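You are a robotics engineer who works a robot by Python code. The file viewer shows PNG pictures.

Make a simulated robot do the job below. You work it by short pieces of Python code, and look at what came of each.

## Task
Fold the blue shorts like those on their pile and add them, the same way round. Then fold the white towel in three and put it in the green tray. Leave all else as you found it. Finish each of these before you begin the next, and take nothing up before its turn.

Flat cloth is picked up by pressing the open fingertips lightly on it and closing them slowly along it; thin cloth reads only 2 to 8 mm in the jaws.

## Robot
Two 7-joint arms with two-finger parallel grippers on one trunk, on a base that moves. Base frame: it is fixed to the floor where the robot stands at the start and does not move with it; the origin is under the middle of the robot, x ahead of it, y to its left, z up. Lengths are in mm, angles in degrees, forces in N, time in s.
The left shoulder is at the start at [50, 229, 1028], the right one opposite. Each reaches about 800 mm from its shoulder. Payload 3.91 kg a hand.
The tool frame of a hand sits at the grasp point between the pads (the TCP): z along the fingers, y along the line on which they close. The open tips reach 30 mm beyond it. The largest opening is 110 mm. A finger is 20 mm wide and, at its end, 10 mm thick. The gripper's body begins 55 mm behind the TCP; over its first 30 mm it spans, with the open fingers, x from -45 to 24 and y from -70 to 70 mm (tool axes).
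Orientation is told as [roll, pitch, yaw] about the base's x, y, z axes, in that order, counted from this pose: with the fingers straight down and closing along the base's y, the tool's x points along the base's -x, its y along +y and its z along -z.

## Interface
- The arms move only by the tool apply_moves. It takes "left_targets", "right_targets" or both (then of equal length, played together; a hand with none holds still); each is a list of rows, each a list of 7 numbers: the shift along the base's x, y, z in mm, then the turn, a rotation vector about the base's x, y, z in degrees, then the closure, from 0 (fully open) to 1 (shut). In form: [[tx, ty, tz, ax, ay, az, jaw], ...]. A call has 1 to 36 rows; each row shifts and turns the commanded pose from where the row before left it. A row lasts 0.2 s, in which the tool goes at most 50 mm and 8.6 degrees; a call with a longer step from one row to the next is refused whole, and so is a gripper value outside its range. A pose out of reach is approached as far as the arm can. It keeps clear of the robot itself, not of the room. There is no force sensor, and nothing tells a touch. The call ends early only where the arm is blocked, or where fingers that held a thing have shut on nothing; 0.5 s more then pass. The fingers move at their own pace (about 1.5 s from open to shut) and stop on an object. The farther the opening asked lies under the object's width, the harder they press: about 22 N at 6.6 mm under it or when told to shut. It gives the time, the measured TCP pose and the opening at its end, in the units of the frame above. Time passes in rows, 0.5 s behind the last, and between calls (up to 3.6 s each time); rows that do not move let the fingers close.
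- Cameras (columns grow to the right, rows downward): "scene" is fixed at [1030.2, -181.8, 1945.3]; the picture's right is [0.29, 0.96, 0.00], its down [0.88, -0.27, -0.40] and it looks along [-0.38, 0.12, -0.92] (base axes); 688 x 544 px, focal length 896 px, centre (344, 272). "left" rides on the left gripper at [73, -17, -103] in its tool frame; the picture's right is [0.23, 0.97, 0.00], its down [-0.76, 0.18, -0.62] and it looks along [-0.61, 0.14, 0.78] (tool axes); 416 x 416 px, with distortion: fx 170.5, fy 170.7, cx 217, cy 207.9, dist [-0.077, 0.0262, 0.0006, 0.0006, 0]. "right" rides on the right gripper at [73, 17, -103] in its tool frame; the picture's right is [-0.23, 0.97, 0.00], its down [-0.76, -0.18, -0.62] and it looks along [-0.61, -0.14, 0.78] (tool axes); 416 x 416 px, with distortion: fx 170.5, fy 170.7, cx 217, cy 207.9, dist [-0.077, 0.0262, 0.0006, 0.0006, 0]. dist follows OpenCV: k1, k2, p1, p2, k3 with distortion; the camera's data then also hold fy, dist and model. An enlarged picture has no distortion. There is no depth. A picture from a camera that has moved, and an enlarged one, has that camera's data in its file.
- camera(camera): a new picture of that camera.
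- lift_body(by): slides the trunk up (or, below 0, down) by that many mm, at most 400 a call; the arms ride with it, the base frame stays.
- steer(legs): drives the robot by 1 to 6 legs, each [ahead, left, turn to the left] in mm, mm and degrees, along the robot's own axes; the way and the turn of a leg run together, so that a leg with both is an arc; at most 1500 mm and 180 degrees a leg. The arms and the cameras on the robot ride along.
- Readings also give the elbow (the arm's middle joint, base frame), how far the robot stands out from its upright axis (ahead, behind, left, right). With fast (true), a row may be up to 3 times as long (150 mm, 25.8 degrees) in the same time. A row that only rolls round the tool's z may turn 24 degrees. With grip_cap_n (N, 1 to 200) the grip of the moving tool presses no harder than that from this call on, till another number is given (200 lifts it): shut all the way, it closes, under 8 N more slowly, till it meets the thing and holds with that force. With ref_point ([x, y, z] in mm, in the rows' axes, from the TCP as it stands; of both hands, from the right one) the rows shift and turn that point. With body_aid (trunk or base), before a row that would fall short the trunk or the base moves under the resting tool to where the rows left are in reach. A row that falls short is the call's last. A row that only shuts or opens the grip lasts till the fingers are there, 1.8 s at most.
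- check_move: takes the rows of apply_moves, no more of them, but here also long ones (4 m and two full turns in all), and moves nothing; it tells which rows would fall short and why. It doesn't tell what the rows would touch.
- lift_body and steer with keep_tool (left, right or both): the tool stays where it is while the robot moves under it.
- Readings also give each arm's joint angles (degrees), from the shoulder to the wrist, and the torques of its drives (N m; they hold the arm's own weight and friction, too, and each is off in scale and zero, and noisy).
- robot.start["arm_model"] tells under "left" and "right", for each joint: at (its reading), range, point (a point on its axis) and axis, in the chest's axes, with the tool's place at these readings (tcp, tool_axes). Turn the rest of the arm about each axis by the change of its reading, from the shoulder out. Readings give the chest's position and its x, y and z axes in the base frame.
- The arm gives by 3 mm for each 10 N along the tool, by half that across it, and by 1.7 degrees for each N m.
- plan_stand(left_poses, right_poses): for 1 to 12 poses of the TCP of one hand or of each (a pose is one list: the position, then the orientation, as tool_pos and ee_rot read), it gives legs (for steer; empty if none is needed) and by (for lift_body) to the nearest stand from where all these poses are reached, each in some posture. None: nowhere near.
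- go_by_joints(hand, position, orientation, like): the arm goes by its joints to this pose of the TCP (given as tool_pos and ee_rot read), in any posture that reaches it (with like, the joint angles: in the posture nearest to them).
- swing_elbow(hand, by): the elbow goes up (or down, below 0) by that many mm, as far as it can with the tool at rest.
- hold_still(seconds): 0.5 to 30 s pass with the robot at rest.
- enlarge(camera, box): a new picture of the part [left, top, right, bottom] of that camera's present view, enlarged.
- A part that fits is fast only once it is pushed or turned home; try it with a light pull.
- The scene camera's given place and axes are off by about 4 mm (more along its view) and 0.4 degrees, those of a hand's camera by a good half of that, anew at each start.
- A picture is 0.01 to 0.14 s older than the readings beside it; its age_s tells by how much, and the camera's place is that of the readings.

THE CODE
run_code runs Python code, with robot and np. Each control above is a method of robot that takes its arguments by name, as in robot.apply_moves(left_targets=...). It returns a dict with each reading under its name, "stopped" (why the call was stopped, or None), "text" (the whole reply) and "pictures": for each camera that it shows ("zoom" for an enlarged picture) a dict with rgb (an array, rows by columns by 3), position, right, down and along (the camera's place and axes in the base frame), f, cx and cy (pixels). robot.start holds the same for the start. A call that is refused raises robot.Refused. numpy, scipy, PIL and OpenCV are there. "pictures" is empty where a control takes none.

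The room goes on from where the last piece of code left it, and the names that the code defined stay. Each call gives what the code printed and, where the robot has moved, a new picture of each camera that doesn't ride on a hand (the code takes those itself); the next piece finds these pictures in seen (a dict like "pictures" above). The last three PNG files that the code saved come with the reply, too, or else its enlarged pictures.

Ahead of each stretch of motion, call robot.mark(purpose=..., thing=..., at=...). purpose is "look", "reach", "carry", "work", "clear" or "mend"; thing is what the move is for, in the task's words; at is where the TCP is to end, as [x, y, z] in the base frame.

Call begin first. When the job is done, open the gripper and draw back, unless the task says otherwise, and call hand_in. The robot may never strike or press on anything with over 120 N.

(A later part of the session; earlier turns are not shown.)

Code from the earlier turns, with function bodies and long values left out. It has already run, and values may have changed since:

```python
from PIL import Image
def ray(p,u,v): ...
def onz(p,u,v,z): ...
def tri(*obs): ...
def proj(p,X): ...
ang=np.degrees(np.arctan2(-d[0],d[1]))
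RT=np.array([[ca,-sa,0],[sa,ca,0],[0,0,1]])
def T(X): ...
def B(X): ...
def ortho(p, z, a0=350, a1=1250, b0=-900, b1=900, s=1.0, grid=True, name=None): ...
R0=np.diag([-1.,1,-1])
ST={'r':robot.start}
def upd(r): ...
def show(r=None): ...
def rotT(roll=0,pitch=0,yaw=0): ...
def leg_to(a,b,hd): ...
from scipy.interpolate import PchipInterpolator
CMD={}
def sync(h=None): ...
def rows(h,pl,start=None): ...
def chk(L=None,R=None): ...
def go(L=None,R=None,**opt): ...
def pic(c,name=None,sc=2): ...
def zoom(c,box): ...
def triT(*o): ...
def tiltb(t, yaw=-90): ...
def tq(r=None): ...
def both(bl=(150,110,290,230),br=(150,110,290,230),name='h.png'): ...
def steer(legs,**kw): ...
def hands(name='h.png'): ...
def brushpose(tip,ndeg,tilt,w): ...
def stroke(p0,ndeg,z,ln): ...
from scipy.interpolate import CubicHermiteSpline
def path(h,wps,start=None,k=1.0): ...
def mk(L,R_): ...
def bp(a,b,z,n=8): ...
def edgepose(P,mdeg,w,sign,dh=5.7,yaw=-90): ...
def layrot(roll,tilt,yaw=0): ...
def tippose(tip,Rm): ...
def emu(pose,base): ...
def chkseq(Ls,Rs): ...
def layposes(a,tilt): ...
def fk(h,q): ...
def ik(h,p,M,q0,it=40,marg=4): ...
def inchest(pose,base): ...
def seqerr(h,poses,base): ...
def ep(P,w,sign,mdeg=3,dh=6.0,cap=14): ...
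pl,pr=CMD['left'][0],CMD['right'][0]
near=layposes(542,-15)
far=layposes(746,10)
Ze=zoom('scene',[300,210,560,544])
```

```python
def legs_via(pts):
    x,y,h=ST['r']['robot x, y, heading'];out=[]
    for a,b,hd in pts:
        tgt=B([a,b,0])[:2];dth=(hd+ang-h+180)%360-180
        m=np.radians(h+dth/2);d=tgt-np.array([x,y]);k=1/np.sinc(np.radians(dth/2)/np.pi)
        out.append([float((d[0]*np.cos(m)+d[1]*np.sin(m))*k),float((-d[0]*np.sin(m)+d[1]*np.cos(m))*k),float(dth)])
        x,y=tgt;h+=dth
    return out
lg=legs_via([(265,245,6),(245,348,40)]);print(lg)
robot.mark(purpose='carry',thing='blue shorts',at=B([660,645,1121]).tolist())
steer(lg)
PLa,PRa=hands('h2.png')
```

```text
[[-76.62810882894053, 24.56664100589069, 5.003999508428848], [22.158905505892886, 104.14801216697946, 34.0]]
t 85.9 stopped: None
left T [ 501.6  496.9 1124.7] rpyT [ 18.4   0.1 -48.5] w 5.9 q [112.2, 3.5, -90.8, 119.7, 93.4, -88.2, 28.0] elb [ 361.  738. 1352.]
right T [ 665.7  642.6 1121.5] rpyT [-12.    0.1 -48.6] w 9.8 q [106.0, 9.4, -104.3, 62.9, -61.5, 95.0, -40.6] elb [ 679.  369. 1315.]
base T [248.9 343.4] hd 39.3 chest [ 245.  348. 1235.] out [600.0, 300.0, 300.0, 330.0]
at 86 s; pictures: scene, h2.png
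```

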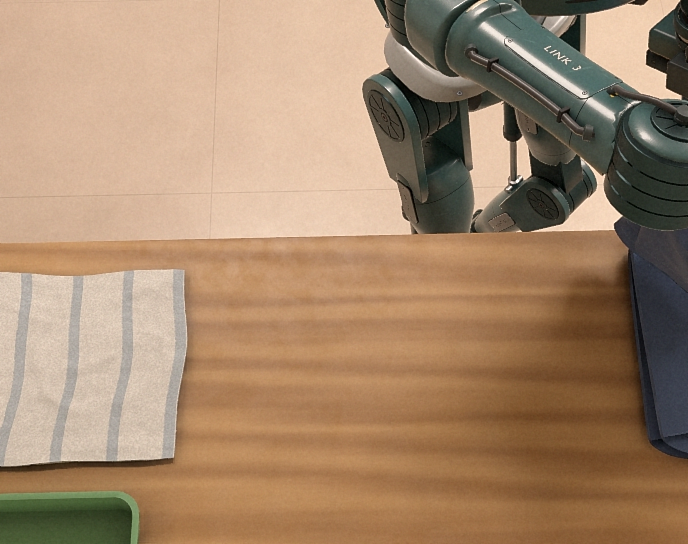

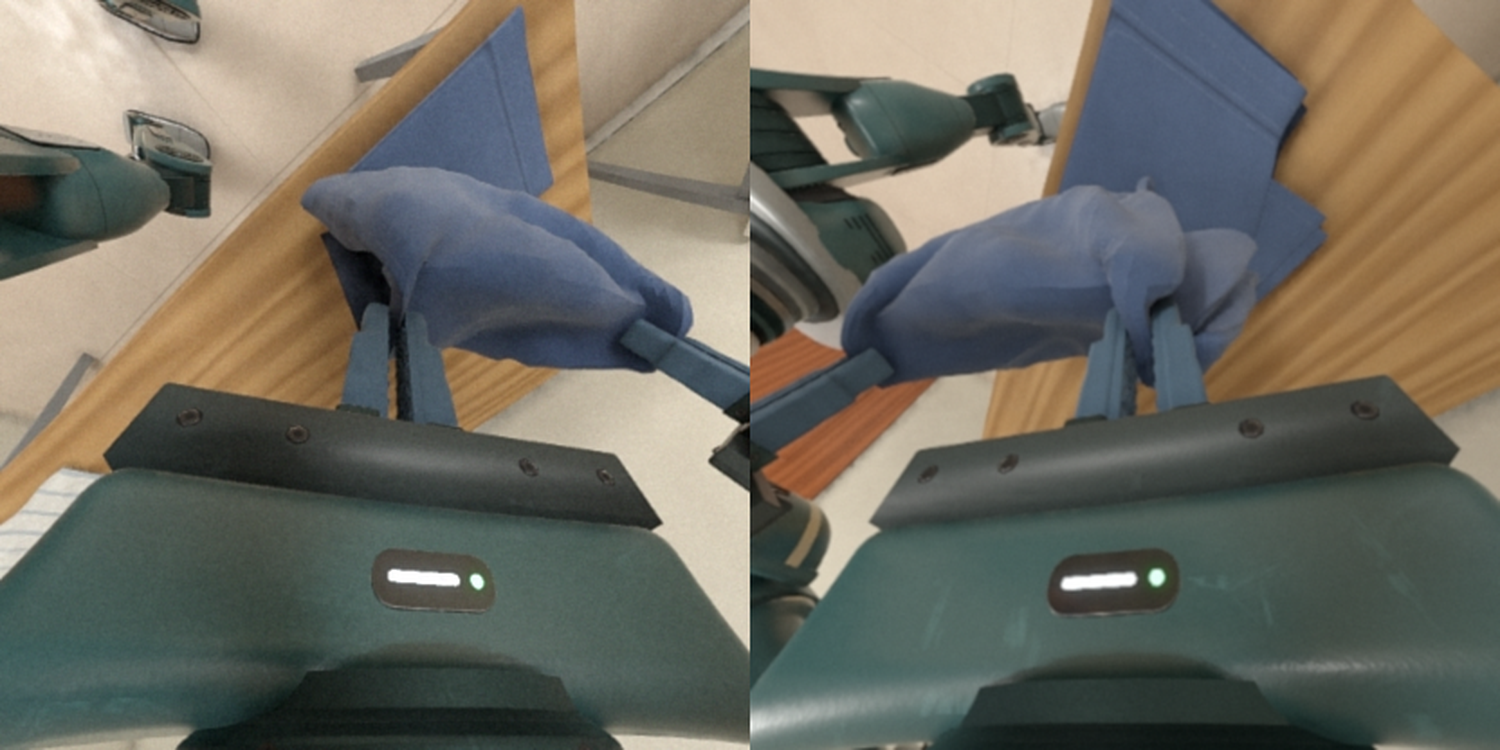

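```python
k=416/750
print('waist far',triT((PLa,553*k,185*k),(PRa,(1306-750)*k,92*k)))
for z in (815,825): print(z,'waist near',T(onz(PLa,522*k,7*k,z)).round(),'waist far',T(onz(PLa,553*k,185*k,z)).round(),T(onz(PRa,(1306-750)*k,92*k,z)).round(),'leg',T(onz(PRa,(1326-750)*k,215*k,z)).round(),'near edge',T(onz(PLa,360*k,165*k,z)).round(),T(onz(PRa,(1062-750)*k,188*k,z)).round())
def tipof(h):
    p,r=CMD[h];return p+30*(RT.T@r.as_matrix()@R0)[:,2]
tl,tr=tipof('left'),tipof('right');c0=(tl+tr)/2;D0=np.linalg.norm(tr-tl);psi0=np.degrees(np.arctan2(tr[1]-tl[1],tr[0]-tl[0]));print(c0,D0,psi0)
def pair(keys):
    """keys: (n,[a,b,z,psi,D,roll,tiltL,tiltR]); first key is the start"""
    ts=np.cumsum([k_[0] for k_ in keys]);V=np.array([k_[1] for k_ in keys],float)
    d=PchipInterpolator(ts,V).derivative()(ts);d[0]=0.6*(V[1]-V[0])/(ts[1]-ts[0]);d[-1]=0.5*(V[-1]-V[-2])/(ts[-1]-ts[-2])
    L=[];R=[]
    for a,b,z,psi,D,ro,t1,t2 in CubicHermiteSpline(ts,V,d)(np.arange(1,ts[-1]+1)):
        n=np.array([np.cos(np.radians(psi)),np.sin(np.radians(psi)),0])
        L.append((1,*tippose(np.array([a,b,z])-D/2*n,layrot(ro,t1,psi)),1.0));R.append((1,*tippose(np.array([a,b,z])+D/2*n,layrot(ro,t2,psi)),1.0))
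    return L,R
K0=[*c0,psi0,D0,0,-18.4,12];K1=[643,795,1098,0,211,35,-18,12]
L,R=pair([(0,K0),(12,K1)]);chk(L,R)
```

```text
waist far (array([701.7, 776.3, 814.6]), [0.8, 0.8])
815 waist near [508. 780. 815.] waist far [701. 777. 815.] [702. 776. 815.] leg [799. 710. 815.] near edge [513. 564. 815.] [516. 575. 815.]
825 waist near [506. 773. 825.] waist far [694. 770. 825.] [701. 774. 825.] leg [796. 710. 825.] near edge [511. 563. 825.] [519. 578. 825.]
[ 584.82253061  570.85473451 1094.19468984] 203.80168940684337 41.60123335023614
left_targets 12 max step 28.8 5.5
right_targets 12 max step 16.9 5.5
every row is in reach
at 90 s; pictures: scene
```

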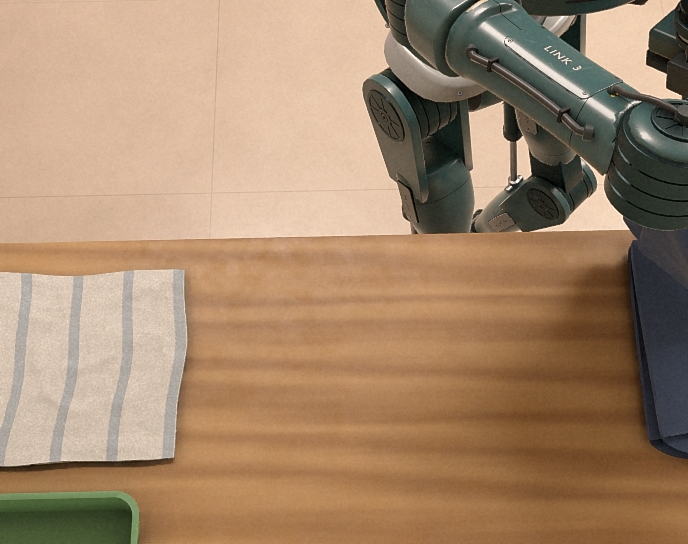

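```python
K1=[645,790,1096,0,211,35,-18,12]
L,R=pair([(0,K0),(14,K1)])
robot.mark(purpose='carry',thing='blue shorts',at=B(R[-1][1]).tolist())
go(L,R);tq()
PLa,PRa=hands('h2.png')
a,b=both((150,30,400,230),(30,30,300,230))
```

```text
t 93.3 stopped: None
left T [ 529.9  774.7 1119.3] rpyT [ 18.   34.8 -89.9] w 5.9 q [113.5, 34.0, -110.0, 116.7, 66.4, -84.2, -50.9] elb [ 228.  836. 1335.]
right T [ 756.5  773.8 1120.1] rpyT [-12.   35.  -89.9] w 7.3 q [95.2, 5.4, -94.9, 35.7, -57.8, 64.6, -29.7] elb [ 673.  393. 1261.]
base T [248.9 343.6] hd 39.4 chest [ 245.  348. 1235.] out [720.0, 300.0, 450.0, 300.0]
left tq [13.52, -0.42, 4.47, -2.62, -0.7, -0.39, 0.01] cmd [ 530.2  773.6 1119.4]
right tq [19.24, 1.83, 4.69, 0.44, 0.58, -0.46, -0.12] cmd [ 756.7  773.2 1120. ]
at 94 s; pictures: scene, h2.png, h.png
```

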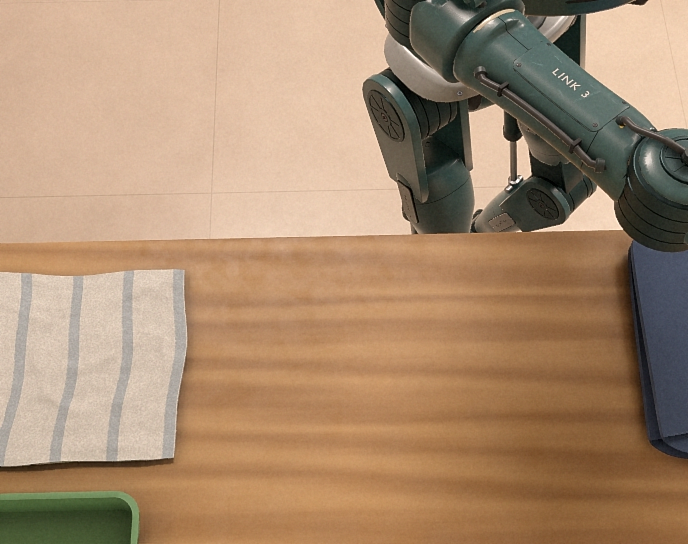

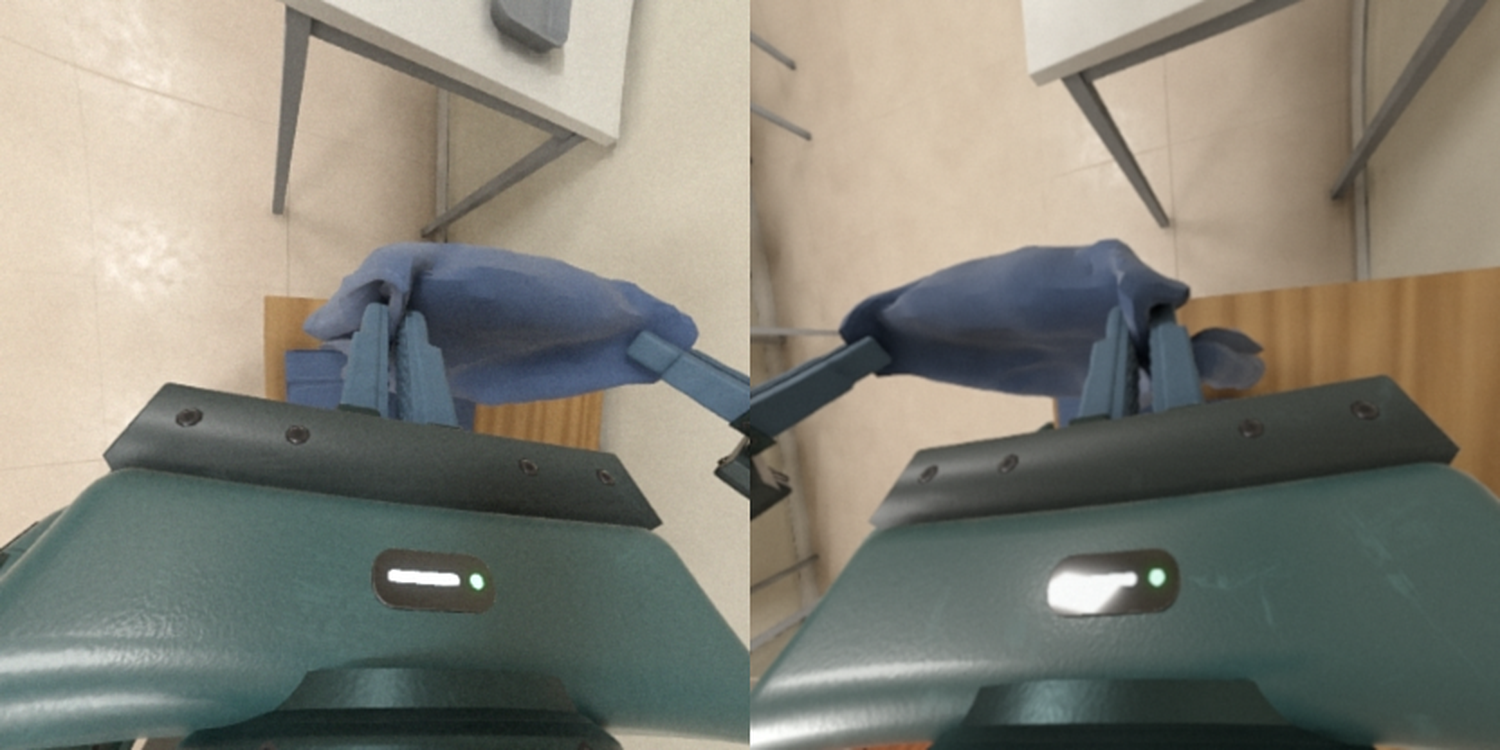

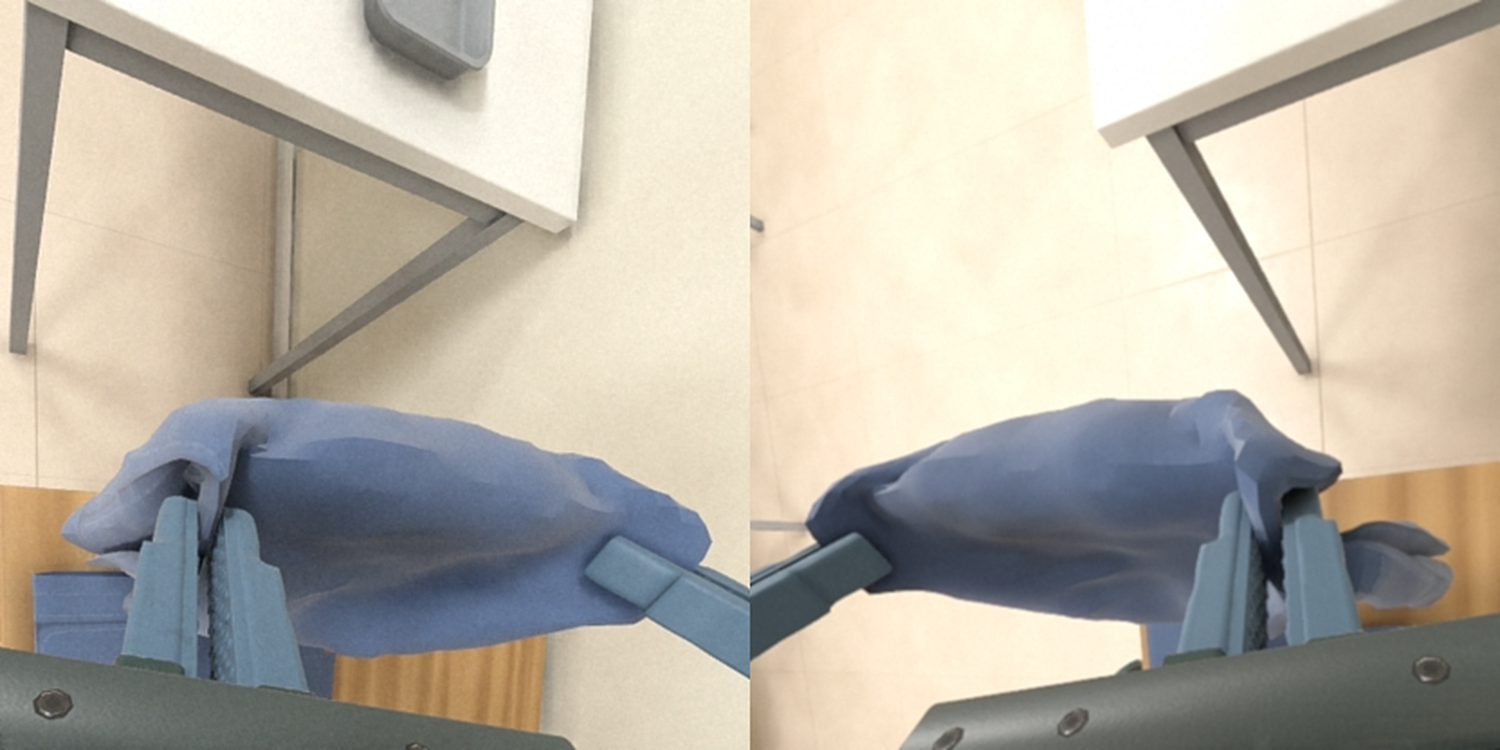

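```python
K2=[645,762,1060,0,211,35,-18,12];K3=[645,718,1020,0,211,35,-18,12];K4=[645,640,972,0,211,36,-17,12]
L,R=pair([(0,K1),(3,K2),(3,K3),(5,K4)]);chk(L,R)
robot.mark(purpose='carry',thing='blue shorts',at=B([757,492,875]).tolist())
go(L,R)
PLa,PRa=hands('h2.png')
a,b=both((130,30,400,230),(30,30,300,230))
```

```text
left_targets 11 max step 21.4 0.4
right_targets 11 max step 21.4 0.3
every row is in reach
t 97.7 stopped: None
left T [530.3 624.  995.1] rpyT [ 17.2  36.  -89.7] w 5.9 q [97.7, 6.8, -114.6, 117.4, 58.1, -94.0, -19.9] elb [ 364.  767. 1268.]
right T [755.9 623.4 995.6] rpyT [-12.2  36.1 -89.8] w 7.3 q [87.6, 38.4, -102.6, 81.3, -65.5, 43.9, -24.4] elb [ 739.  229. 1219.]
base T [248.9 343.6] hd 39.4 chest [ 245.  348. 1234.] out [620.0, 300.0, 320.0, 470.0]
at 98 s; pictures: scene, h2.png, h.png
```

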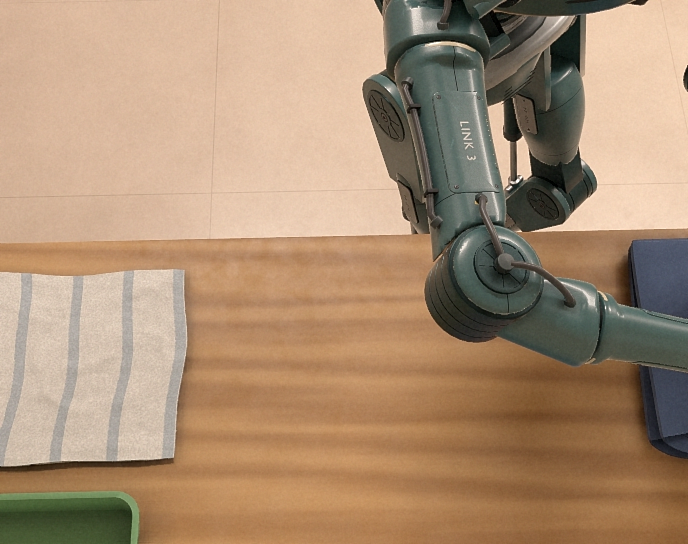

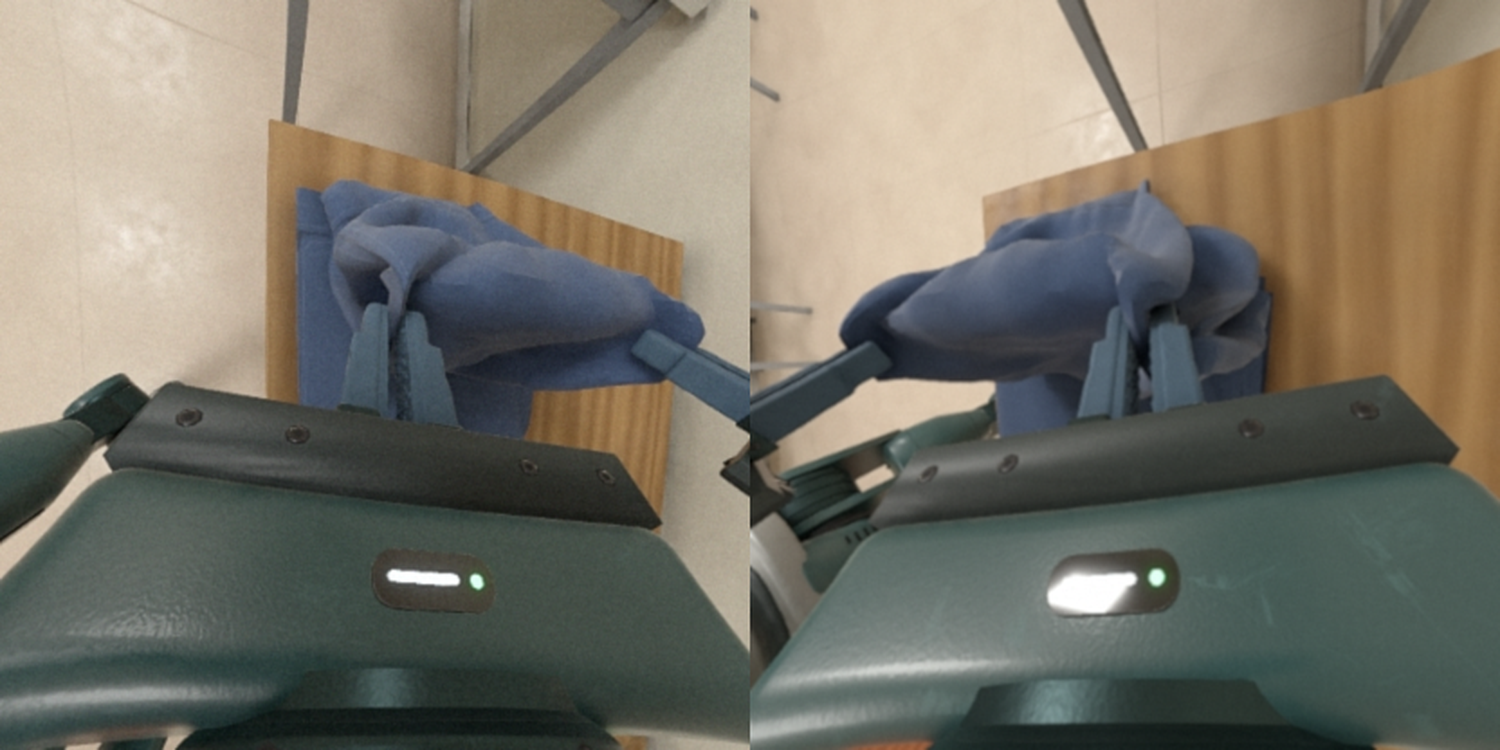

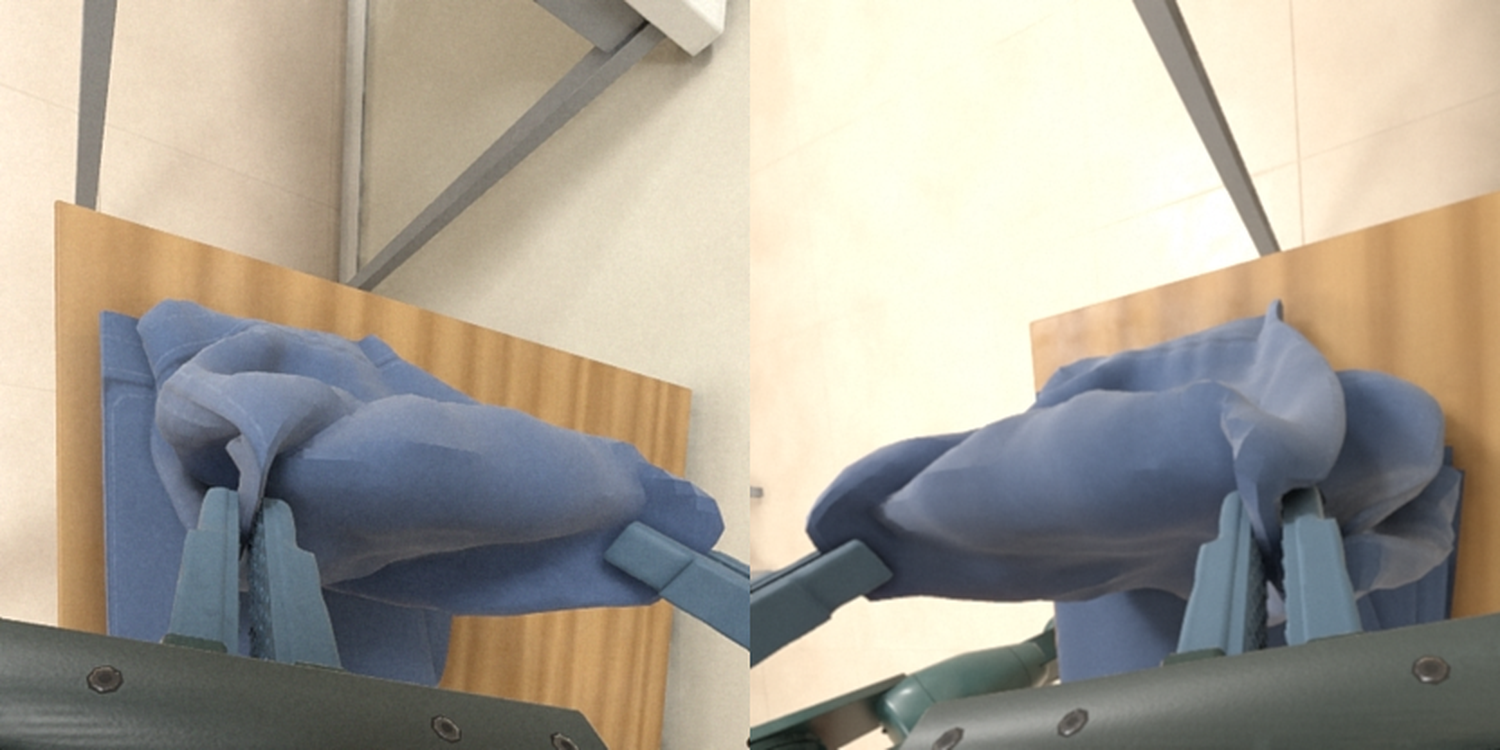

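```python
K5=[641,568,925,0,211,38,-16,12];K6=[639,524,880,0,211,41,-15,12];K7=[639,512,852,0,211,43,-15,12]
L,R=pair([(0,K4),(5,K5),(4,K6),(3,K7)]);chk(L,R)
go(L,R)
PLa,PRa=hands('h2.png')
a,b=both((110,10,400,230),(30,10,320,230))
```

```text
left_targets 12 max step 19.6 0.9
right_targets 12 max step 19.6 0.8
every row is in reach
t 101.4 stopped: None
left T [525.7 492.8 873.3] rpyT [ 15.3  43.  -89.7] w 6.3 q [74.8, -21.5, -124.5, 93.1, 52.6, -103.7, -9.6] elb [ 428.  628. 1149.]
right T [750.1 493.2 874.5] rpyT [-11.8  42.8 -89.8] w 7.3 q [66.8, 57.7, -99.8, 91.6, -59.9, 28.5, -50.5] elb [ 718.  115. 1159.]
base T [248.9 343.6] hd 39.4 chest [ 245.  348. 1234.] out [530.0, 300.0, 300.0, 540.0]
at 101 s; pictures: scene, h2.png, h.png
```

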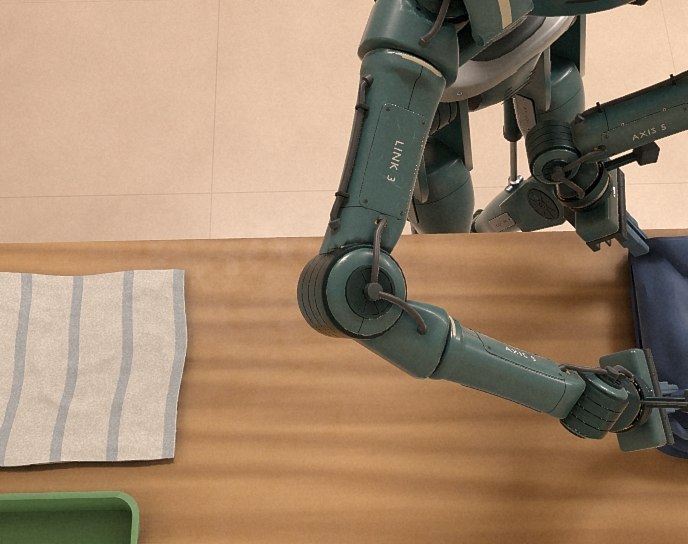

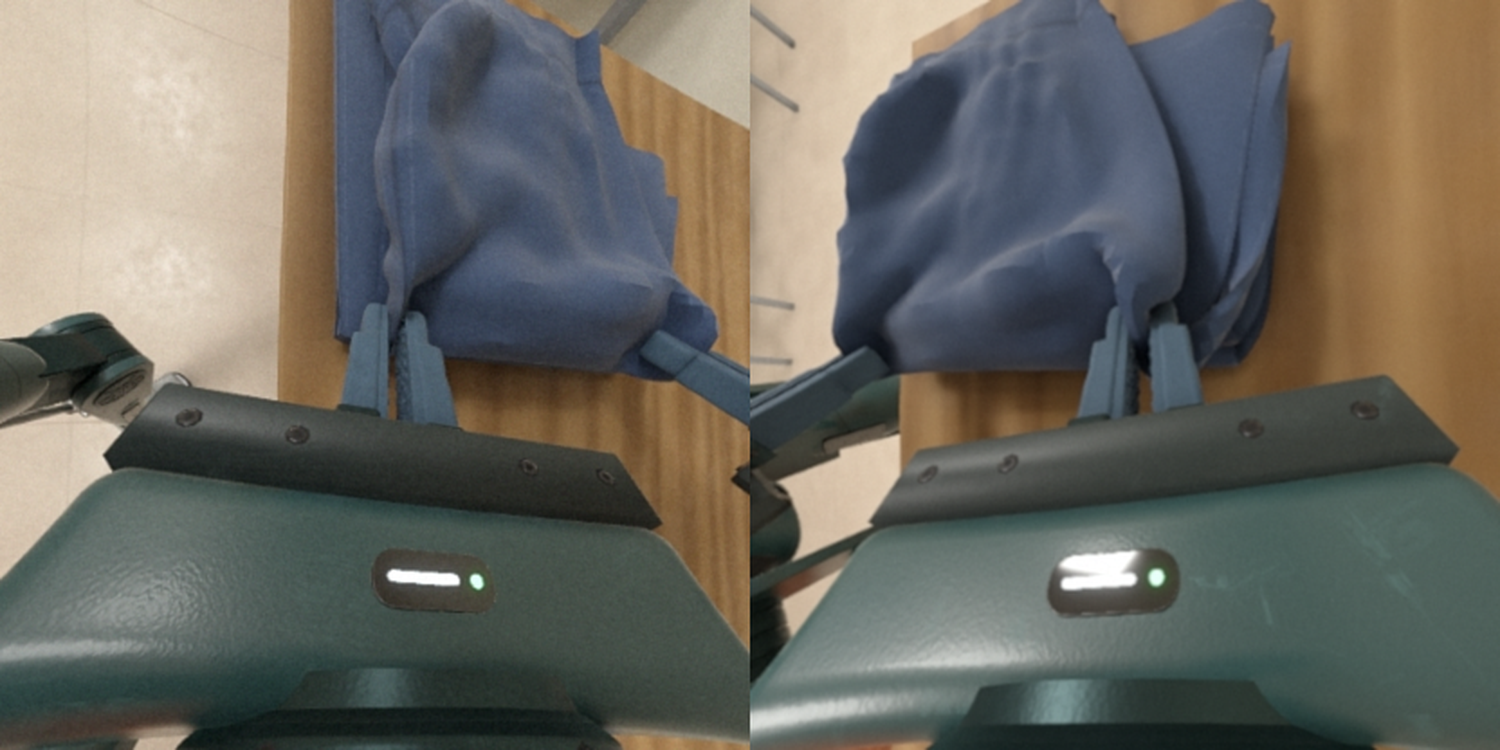

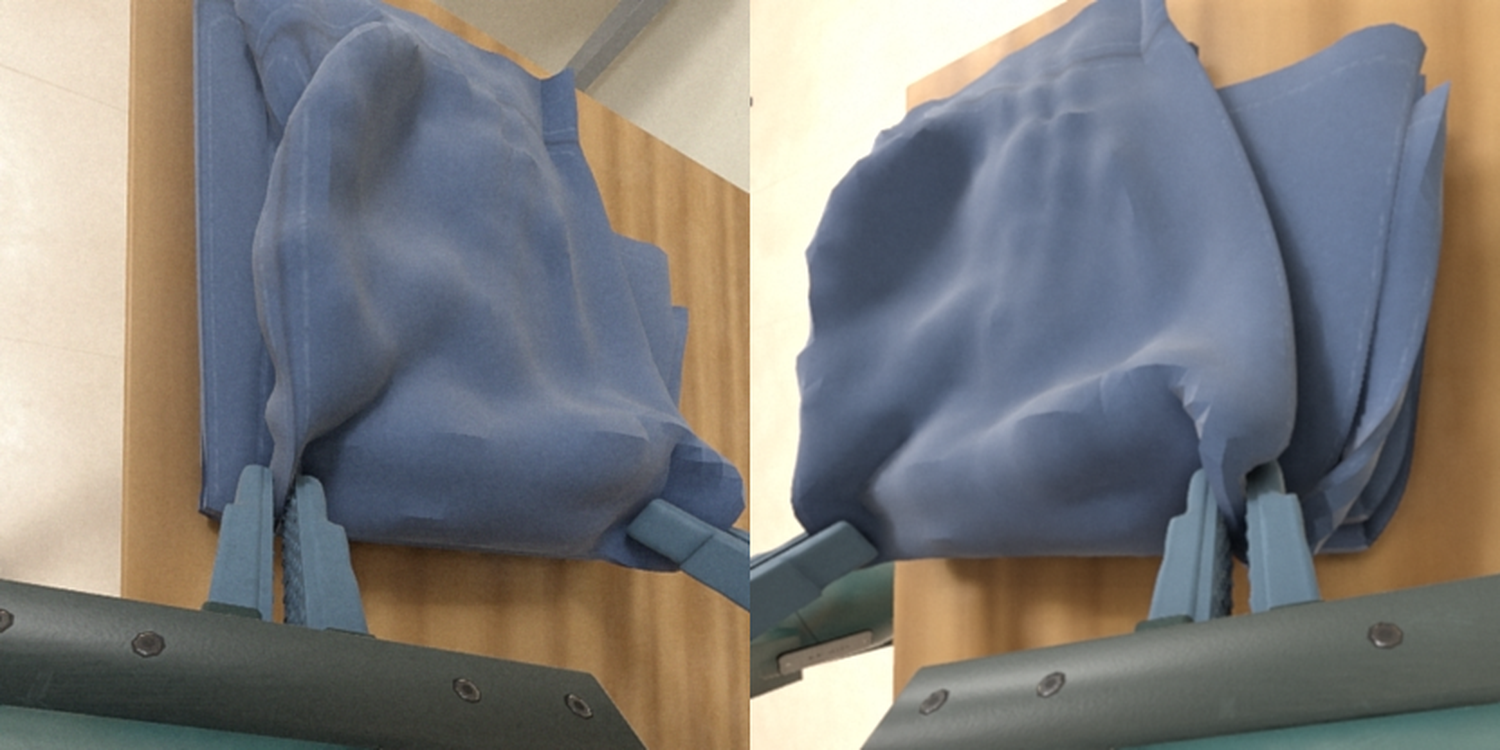

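```python
ortho(PLa,835,460,860,440,860,0.5,name='o1.png');ortho(PRa,835,460,860,440,860,0.5,name='o2.png')
Ze=zoom('scene',[560,215,688,480]);Image.fromarray(Ze['rgb']).resize((1376,1088),Image.LANCZOS).save('ze.png')
k=416/750
print('waist far tip',triT((a,572*k,70*k),(b,(1160-750)*k,0*k)))
print('waistband seam far',triT((a,578*k,143*k),(b,(1176-750)*k,45*k)))
print('hump',triT((a,385*k,22*k),(b,(905-750)*k,135*k)))
print('fold crest',triT((a,650*k,430*k),(b,(1165-750)*k,350*k)))
```

```text
waist far tip (array([708.3, 755.9, 839.4]), [6.9, 6.9])
waistband seam far (array([717.4, 724.1, 838.6]), [2.9, 2.9])
hump (array([578.9, 708.9, 856.8]), [0.2, 0.2])
fold crest (array([725.2, 558.9, 866.6]), [4.3, 4.3])
at 101 s; pictures: o1.png, o2.png, ze.png
```

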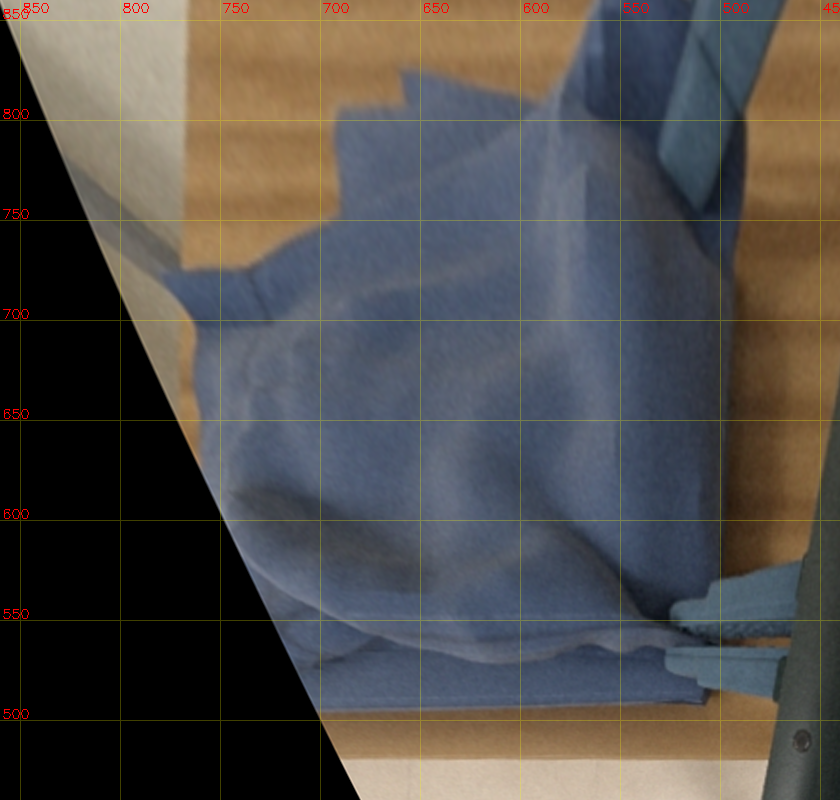

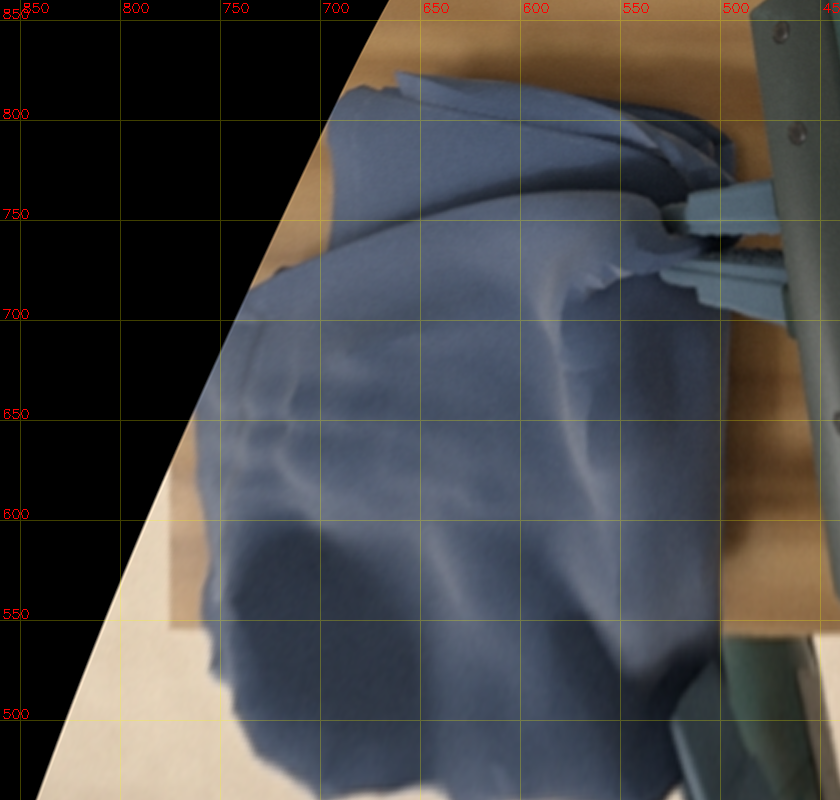

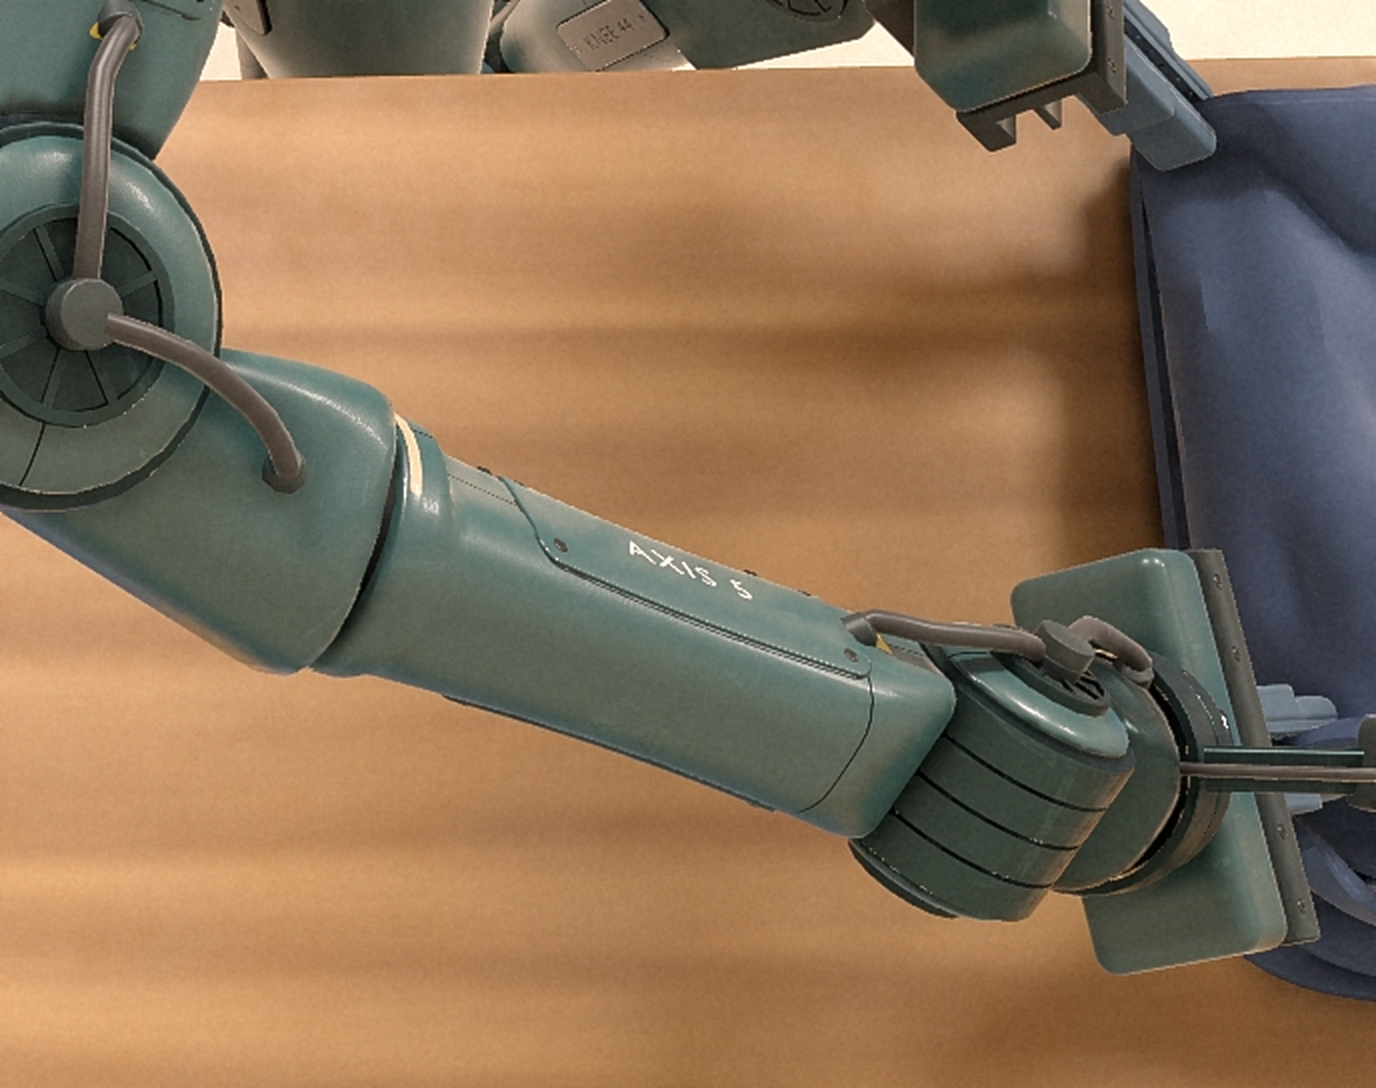

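```python
K8=[628,511,841,0,212,43,-15,12]
L,R=pair([(0,K7),(4,K8)]);chk(L,R)
pL=L[-1][1];rL=L[-1][2];zL=(RT.T@rL.as_matrix()@R0)[:,2]
L2=[(3,pL+[-4,0,3],None,1-30/110),(3,pL-40*zL+[-6,0,25],layrot(36,-15),None),(9,(520,720,985),layrot(8,-12),1-50/110)]
chk(L+L2,R)
```

```text
left_targets 4 max step 4.7 0.0
right_targets 4 max step 4.5 0.0
every row is in reach
left_targets 19 max step 39.8 3.1
right_targets 19 max step 4.5 0.0
every row is in reach
at 101 s; pictures: scene
```

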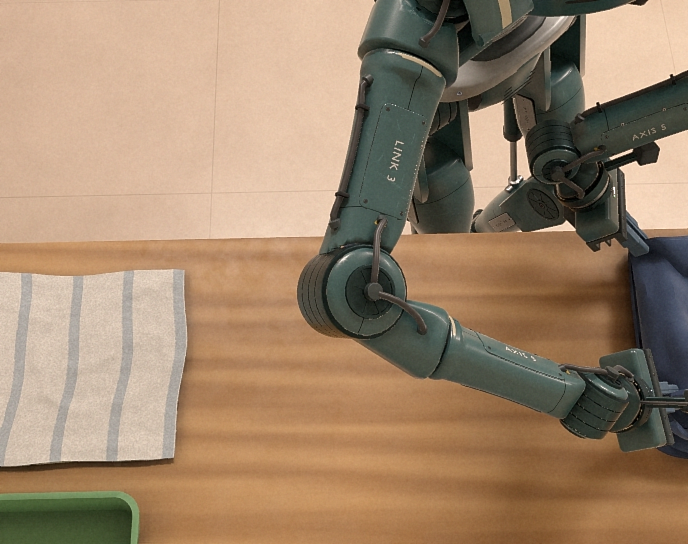

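```python
go(L,R)
robot.mark(purpose='clear',thing='blue shorts',at=B([490,735,960]).tolist())
L2=[(3,pL+[-4,0,3],None,1-30/110),(3,pL-35*zL+[-10,0,35],layrot(36,-15),None),(9,(490,735,965),layrot(5,-15),1-50/110)]
chk(L2);go(L2)
PLa,PRa=hands('h2.png')
a,b=both((110,10,400,230),(30,10,320,230))
```

```text
t 102.7 stopped: None
left T [514.9 491.2 864.3] rpyT [ 15.7  43.2 -89.6] w 6.3 q [70.7, -19.9, -124.3, 93.8, 48.2, -106.3, -9.8] elb [ 420.  632. 1130.]
right T [739.9 492.3 863.8] rpyT [-11.7  43.  -89.8] w 7.3 q [65.5, 57.3, -100.5, 92.3, -60.8, 26.2, -50.2] elb [ 717.  116. 1155.]
base T [249.  343.6] hd 39.4 chest [ 245.  348. 1234.] out [520.0, 300.0, 300.0, 540.0]
left_targets 15 max step 40.9 3.4
every row is in reach
t 107.0 stopped: None
left T [489.5 734.8 964.1] rpyT [ 15.    4.8 -90.2] w 51.1 q [90.1, 44.4, -107.4, 116.5, 68.7, -65.1, -52.6] elb [ 189.  862. 1230.]
right T [739.8 492.1 863.6] rpyT [-11.7  43.  -89.8] w 7.3 q [65.3, 57.2, -100.5, 92.2, -60.7, 26.1, -50.4] elb [ 717.  116. 1155.]
base T [248.9 343.6] hd 39.4 chest [ 245.  348. 1235.] out [520.0, 300.0, 500.0, 540.0]
at 107 s; pictures: scene, h2.png, h.png
```

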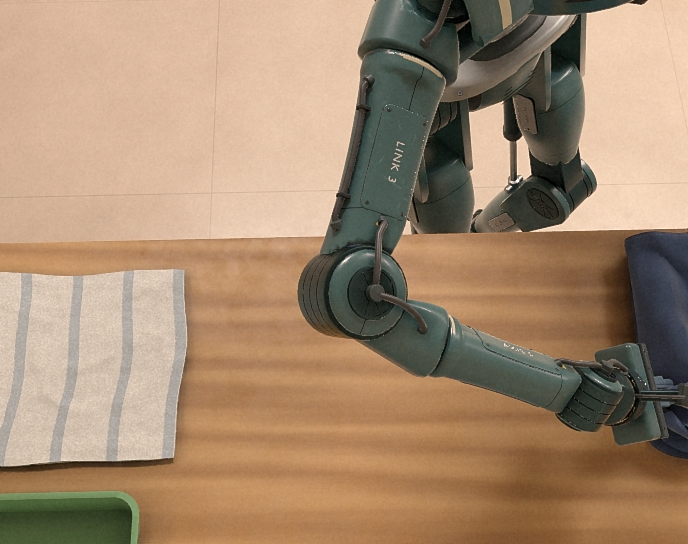

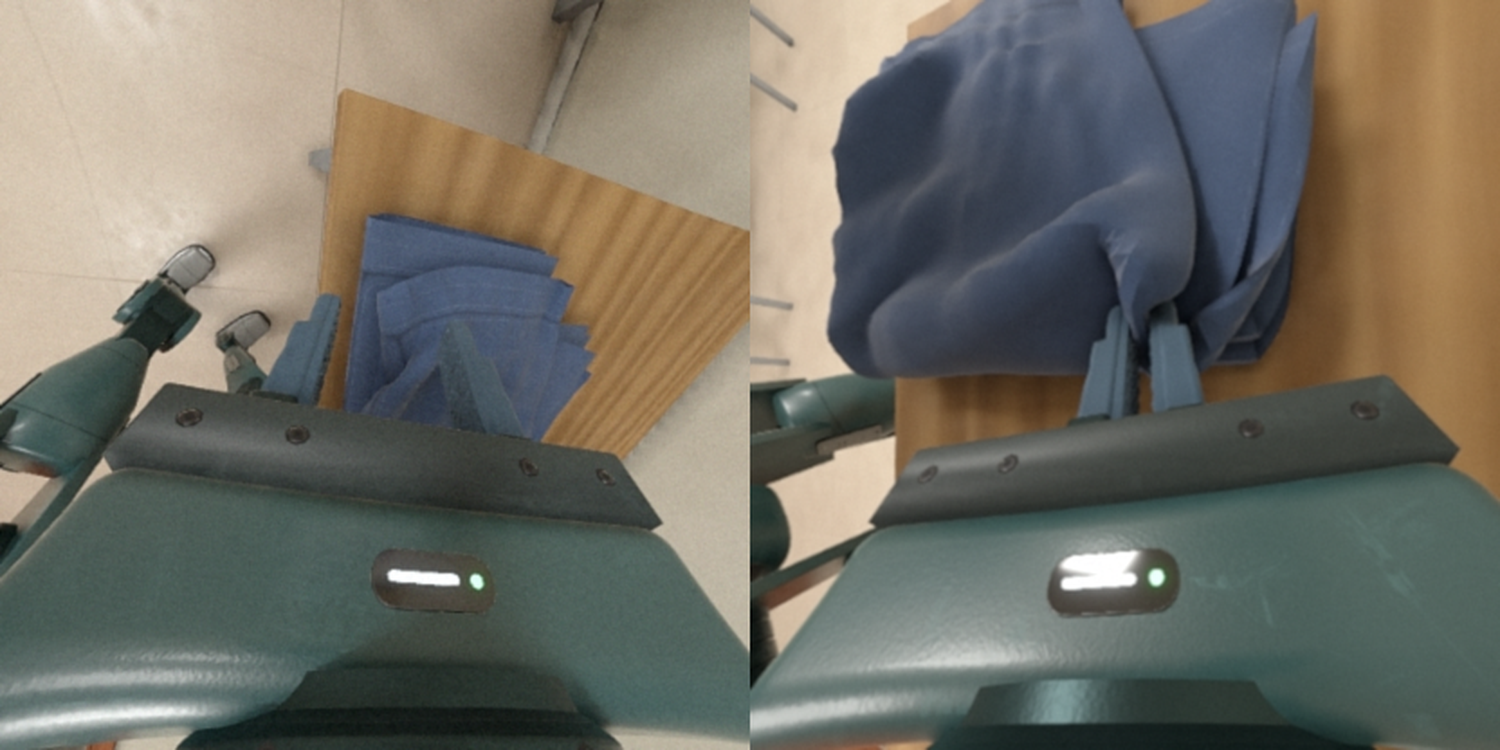

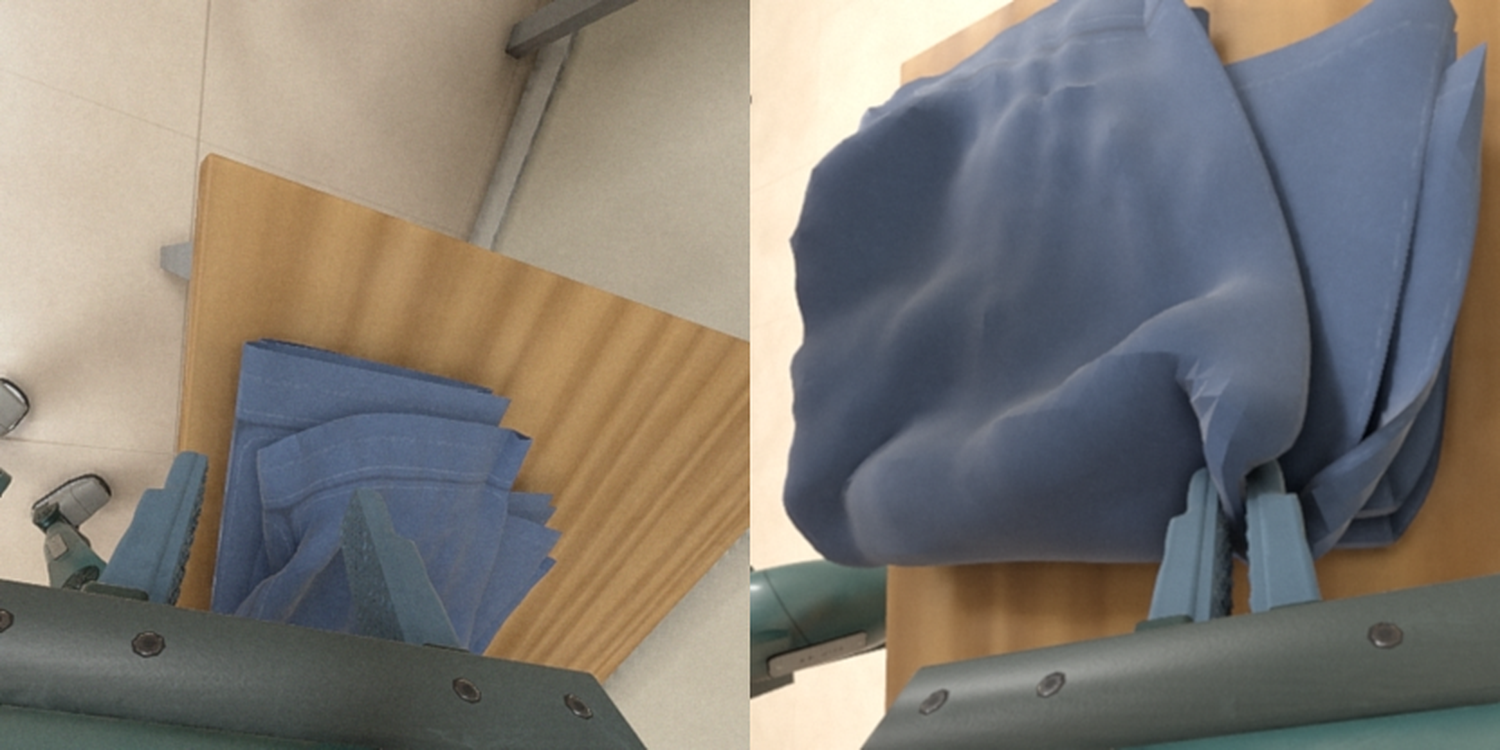

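```python
Zl=zoom('left',[185,110,345,245]);Image.fromarray(Zl['rgb']).resize((1000,1000),Image.LANCZOS).save('zl.png')
ortho(Zl,828,470,850,560,820,0.35,name='o1.png');
```

```text
at 107 s; pictures: zl.png, o1.png
```

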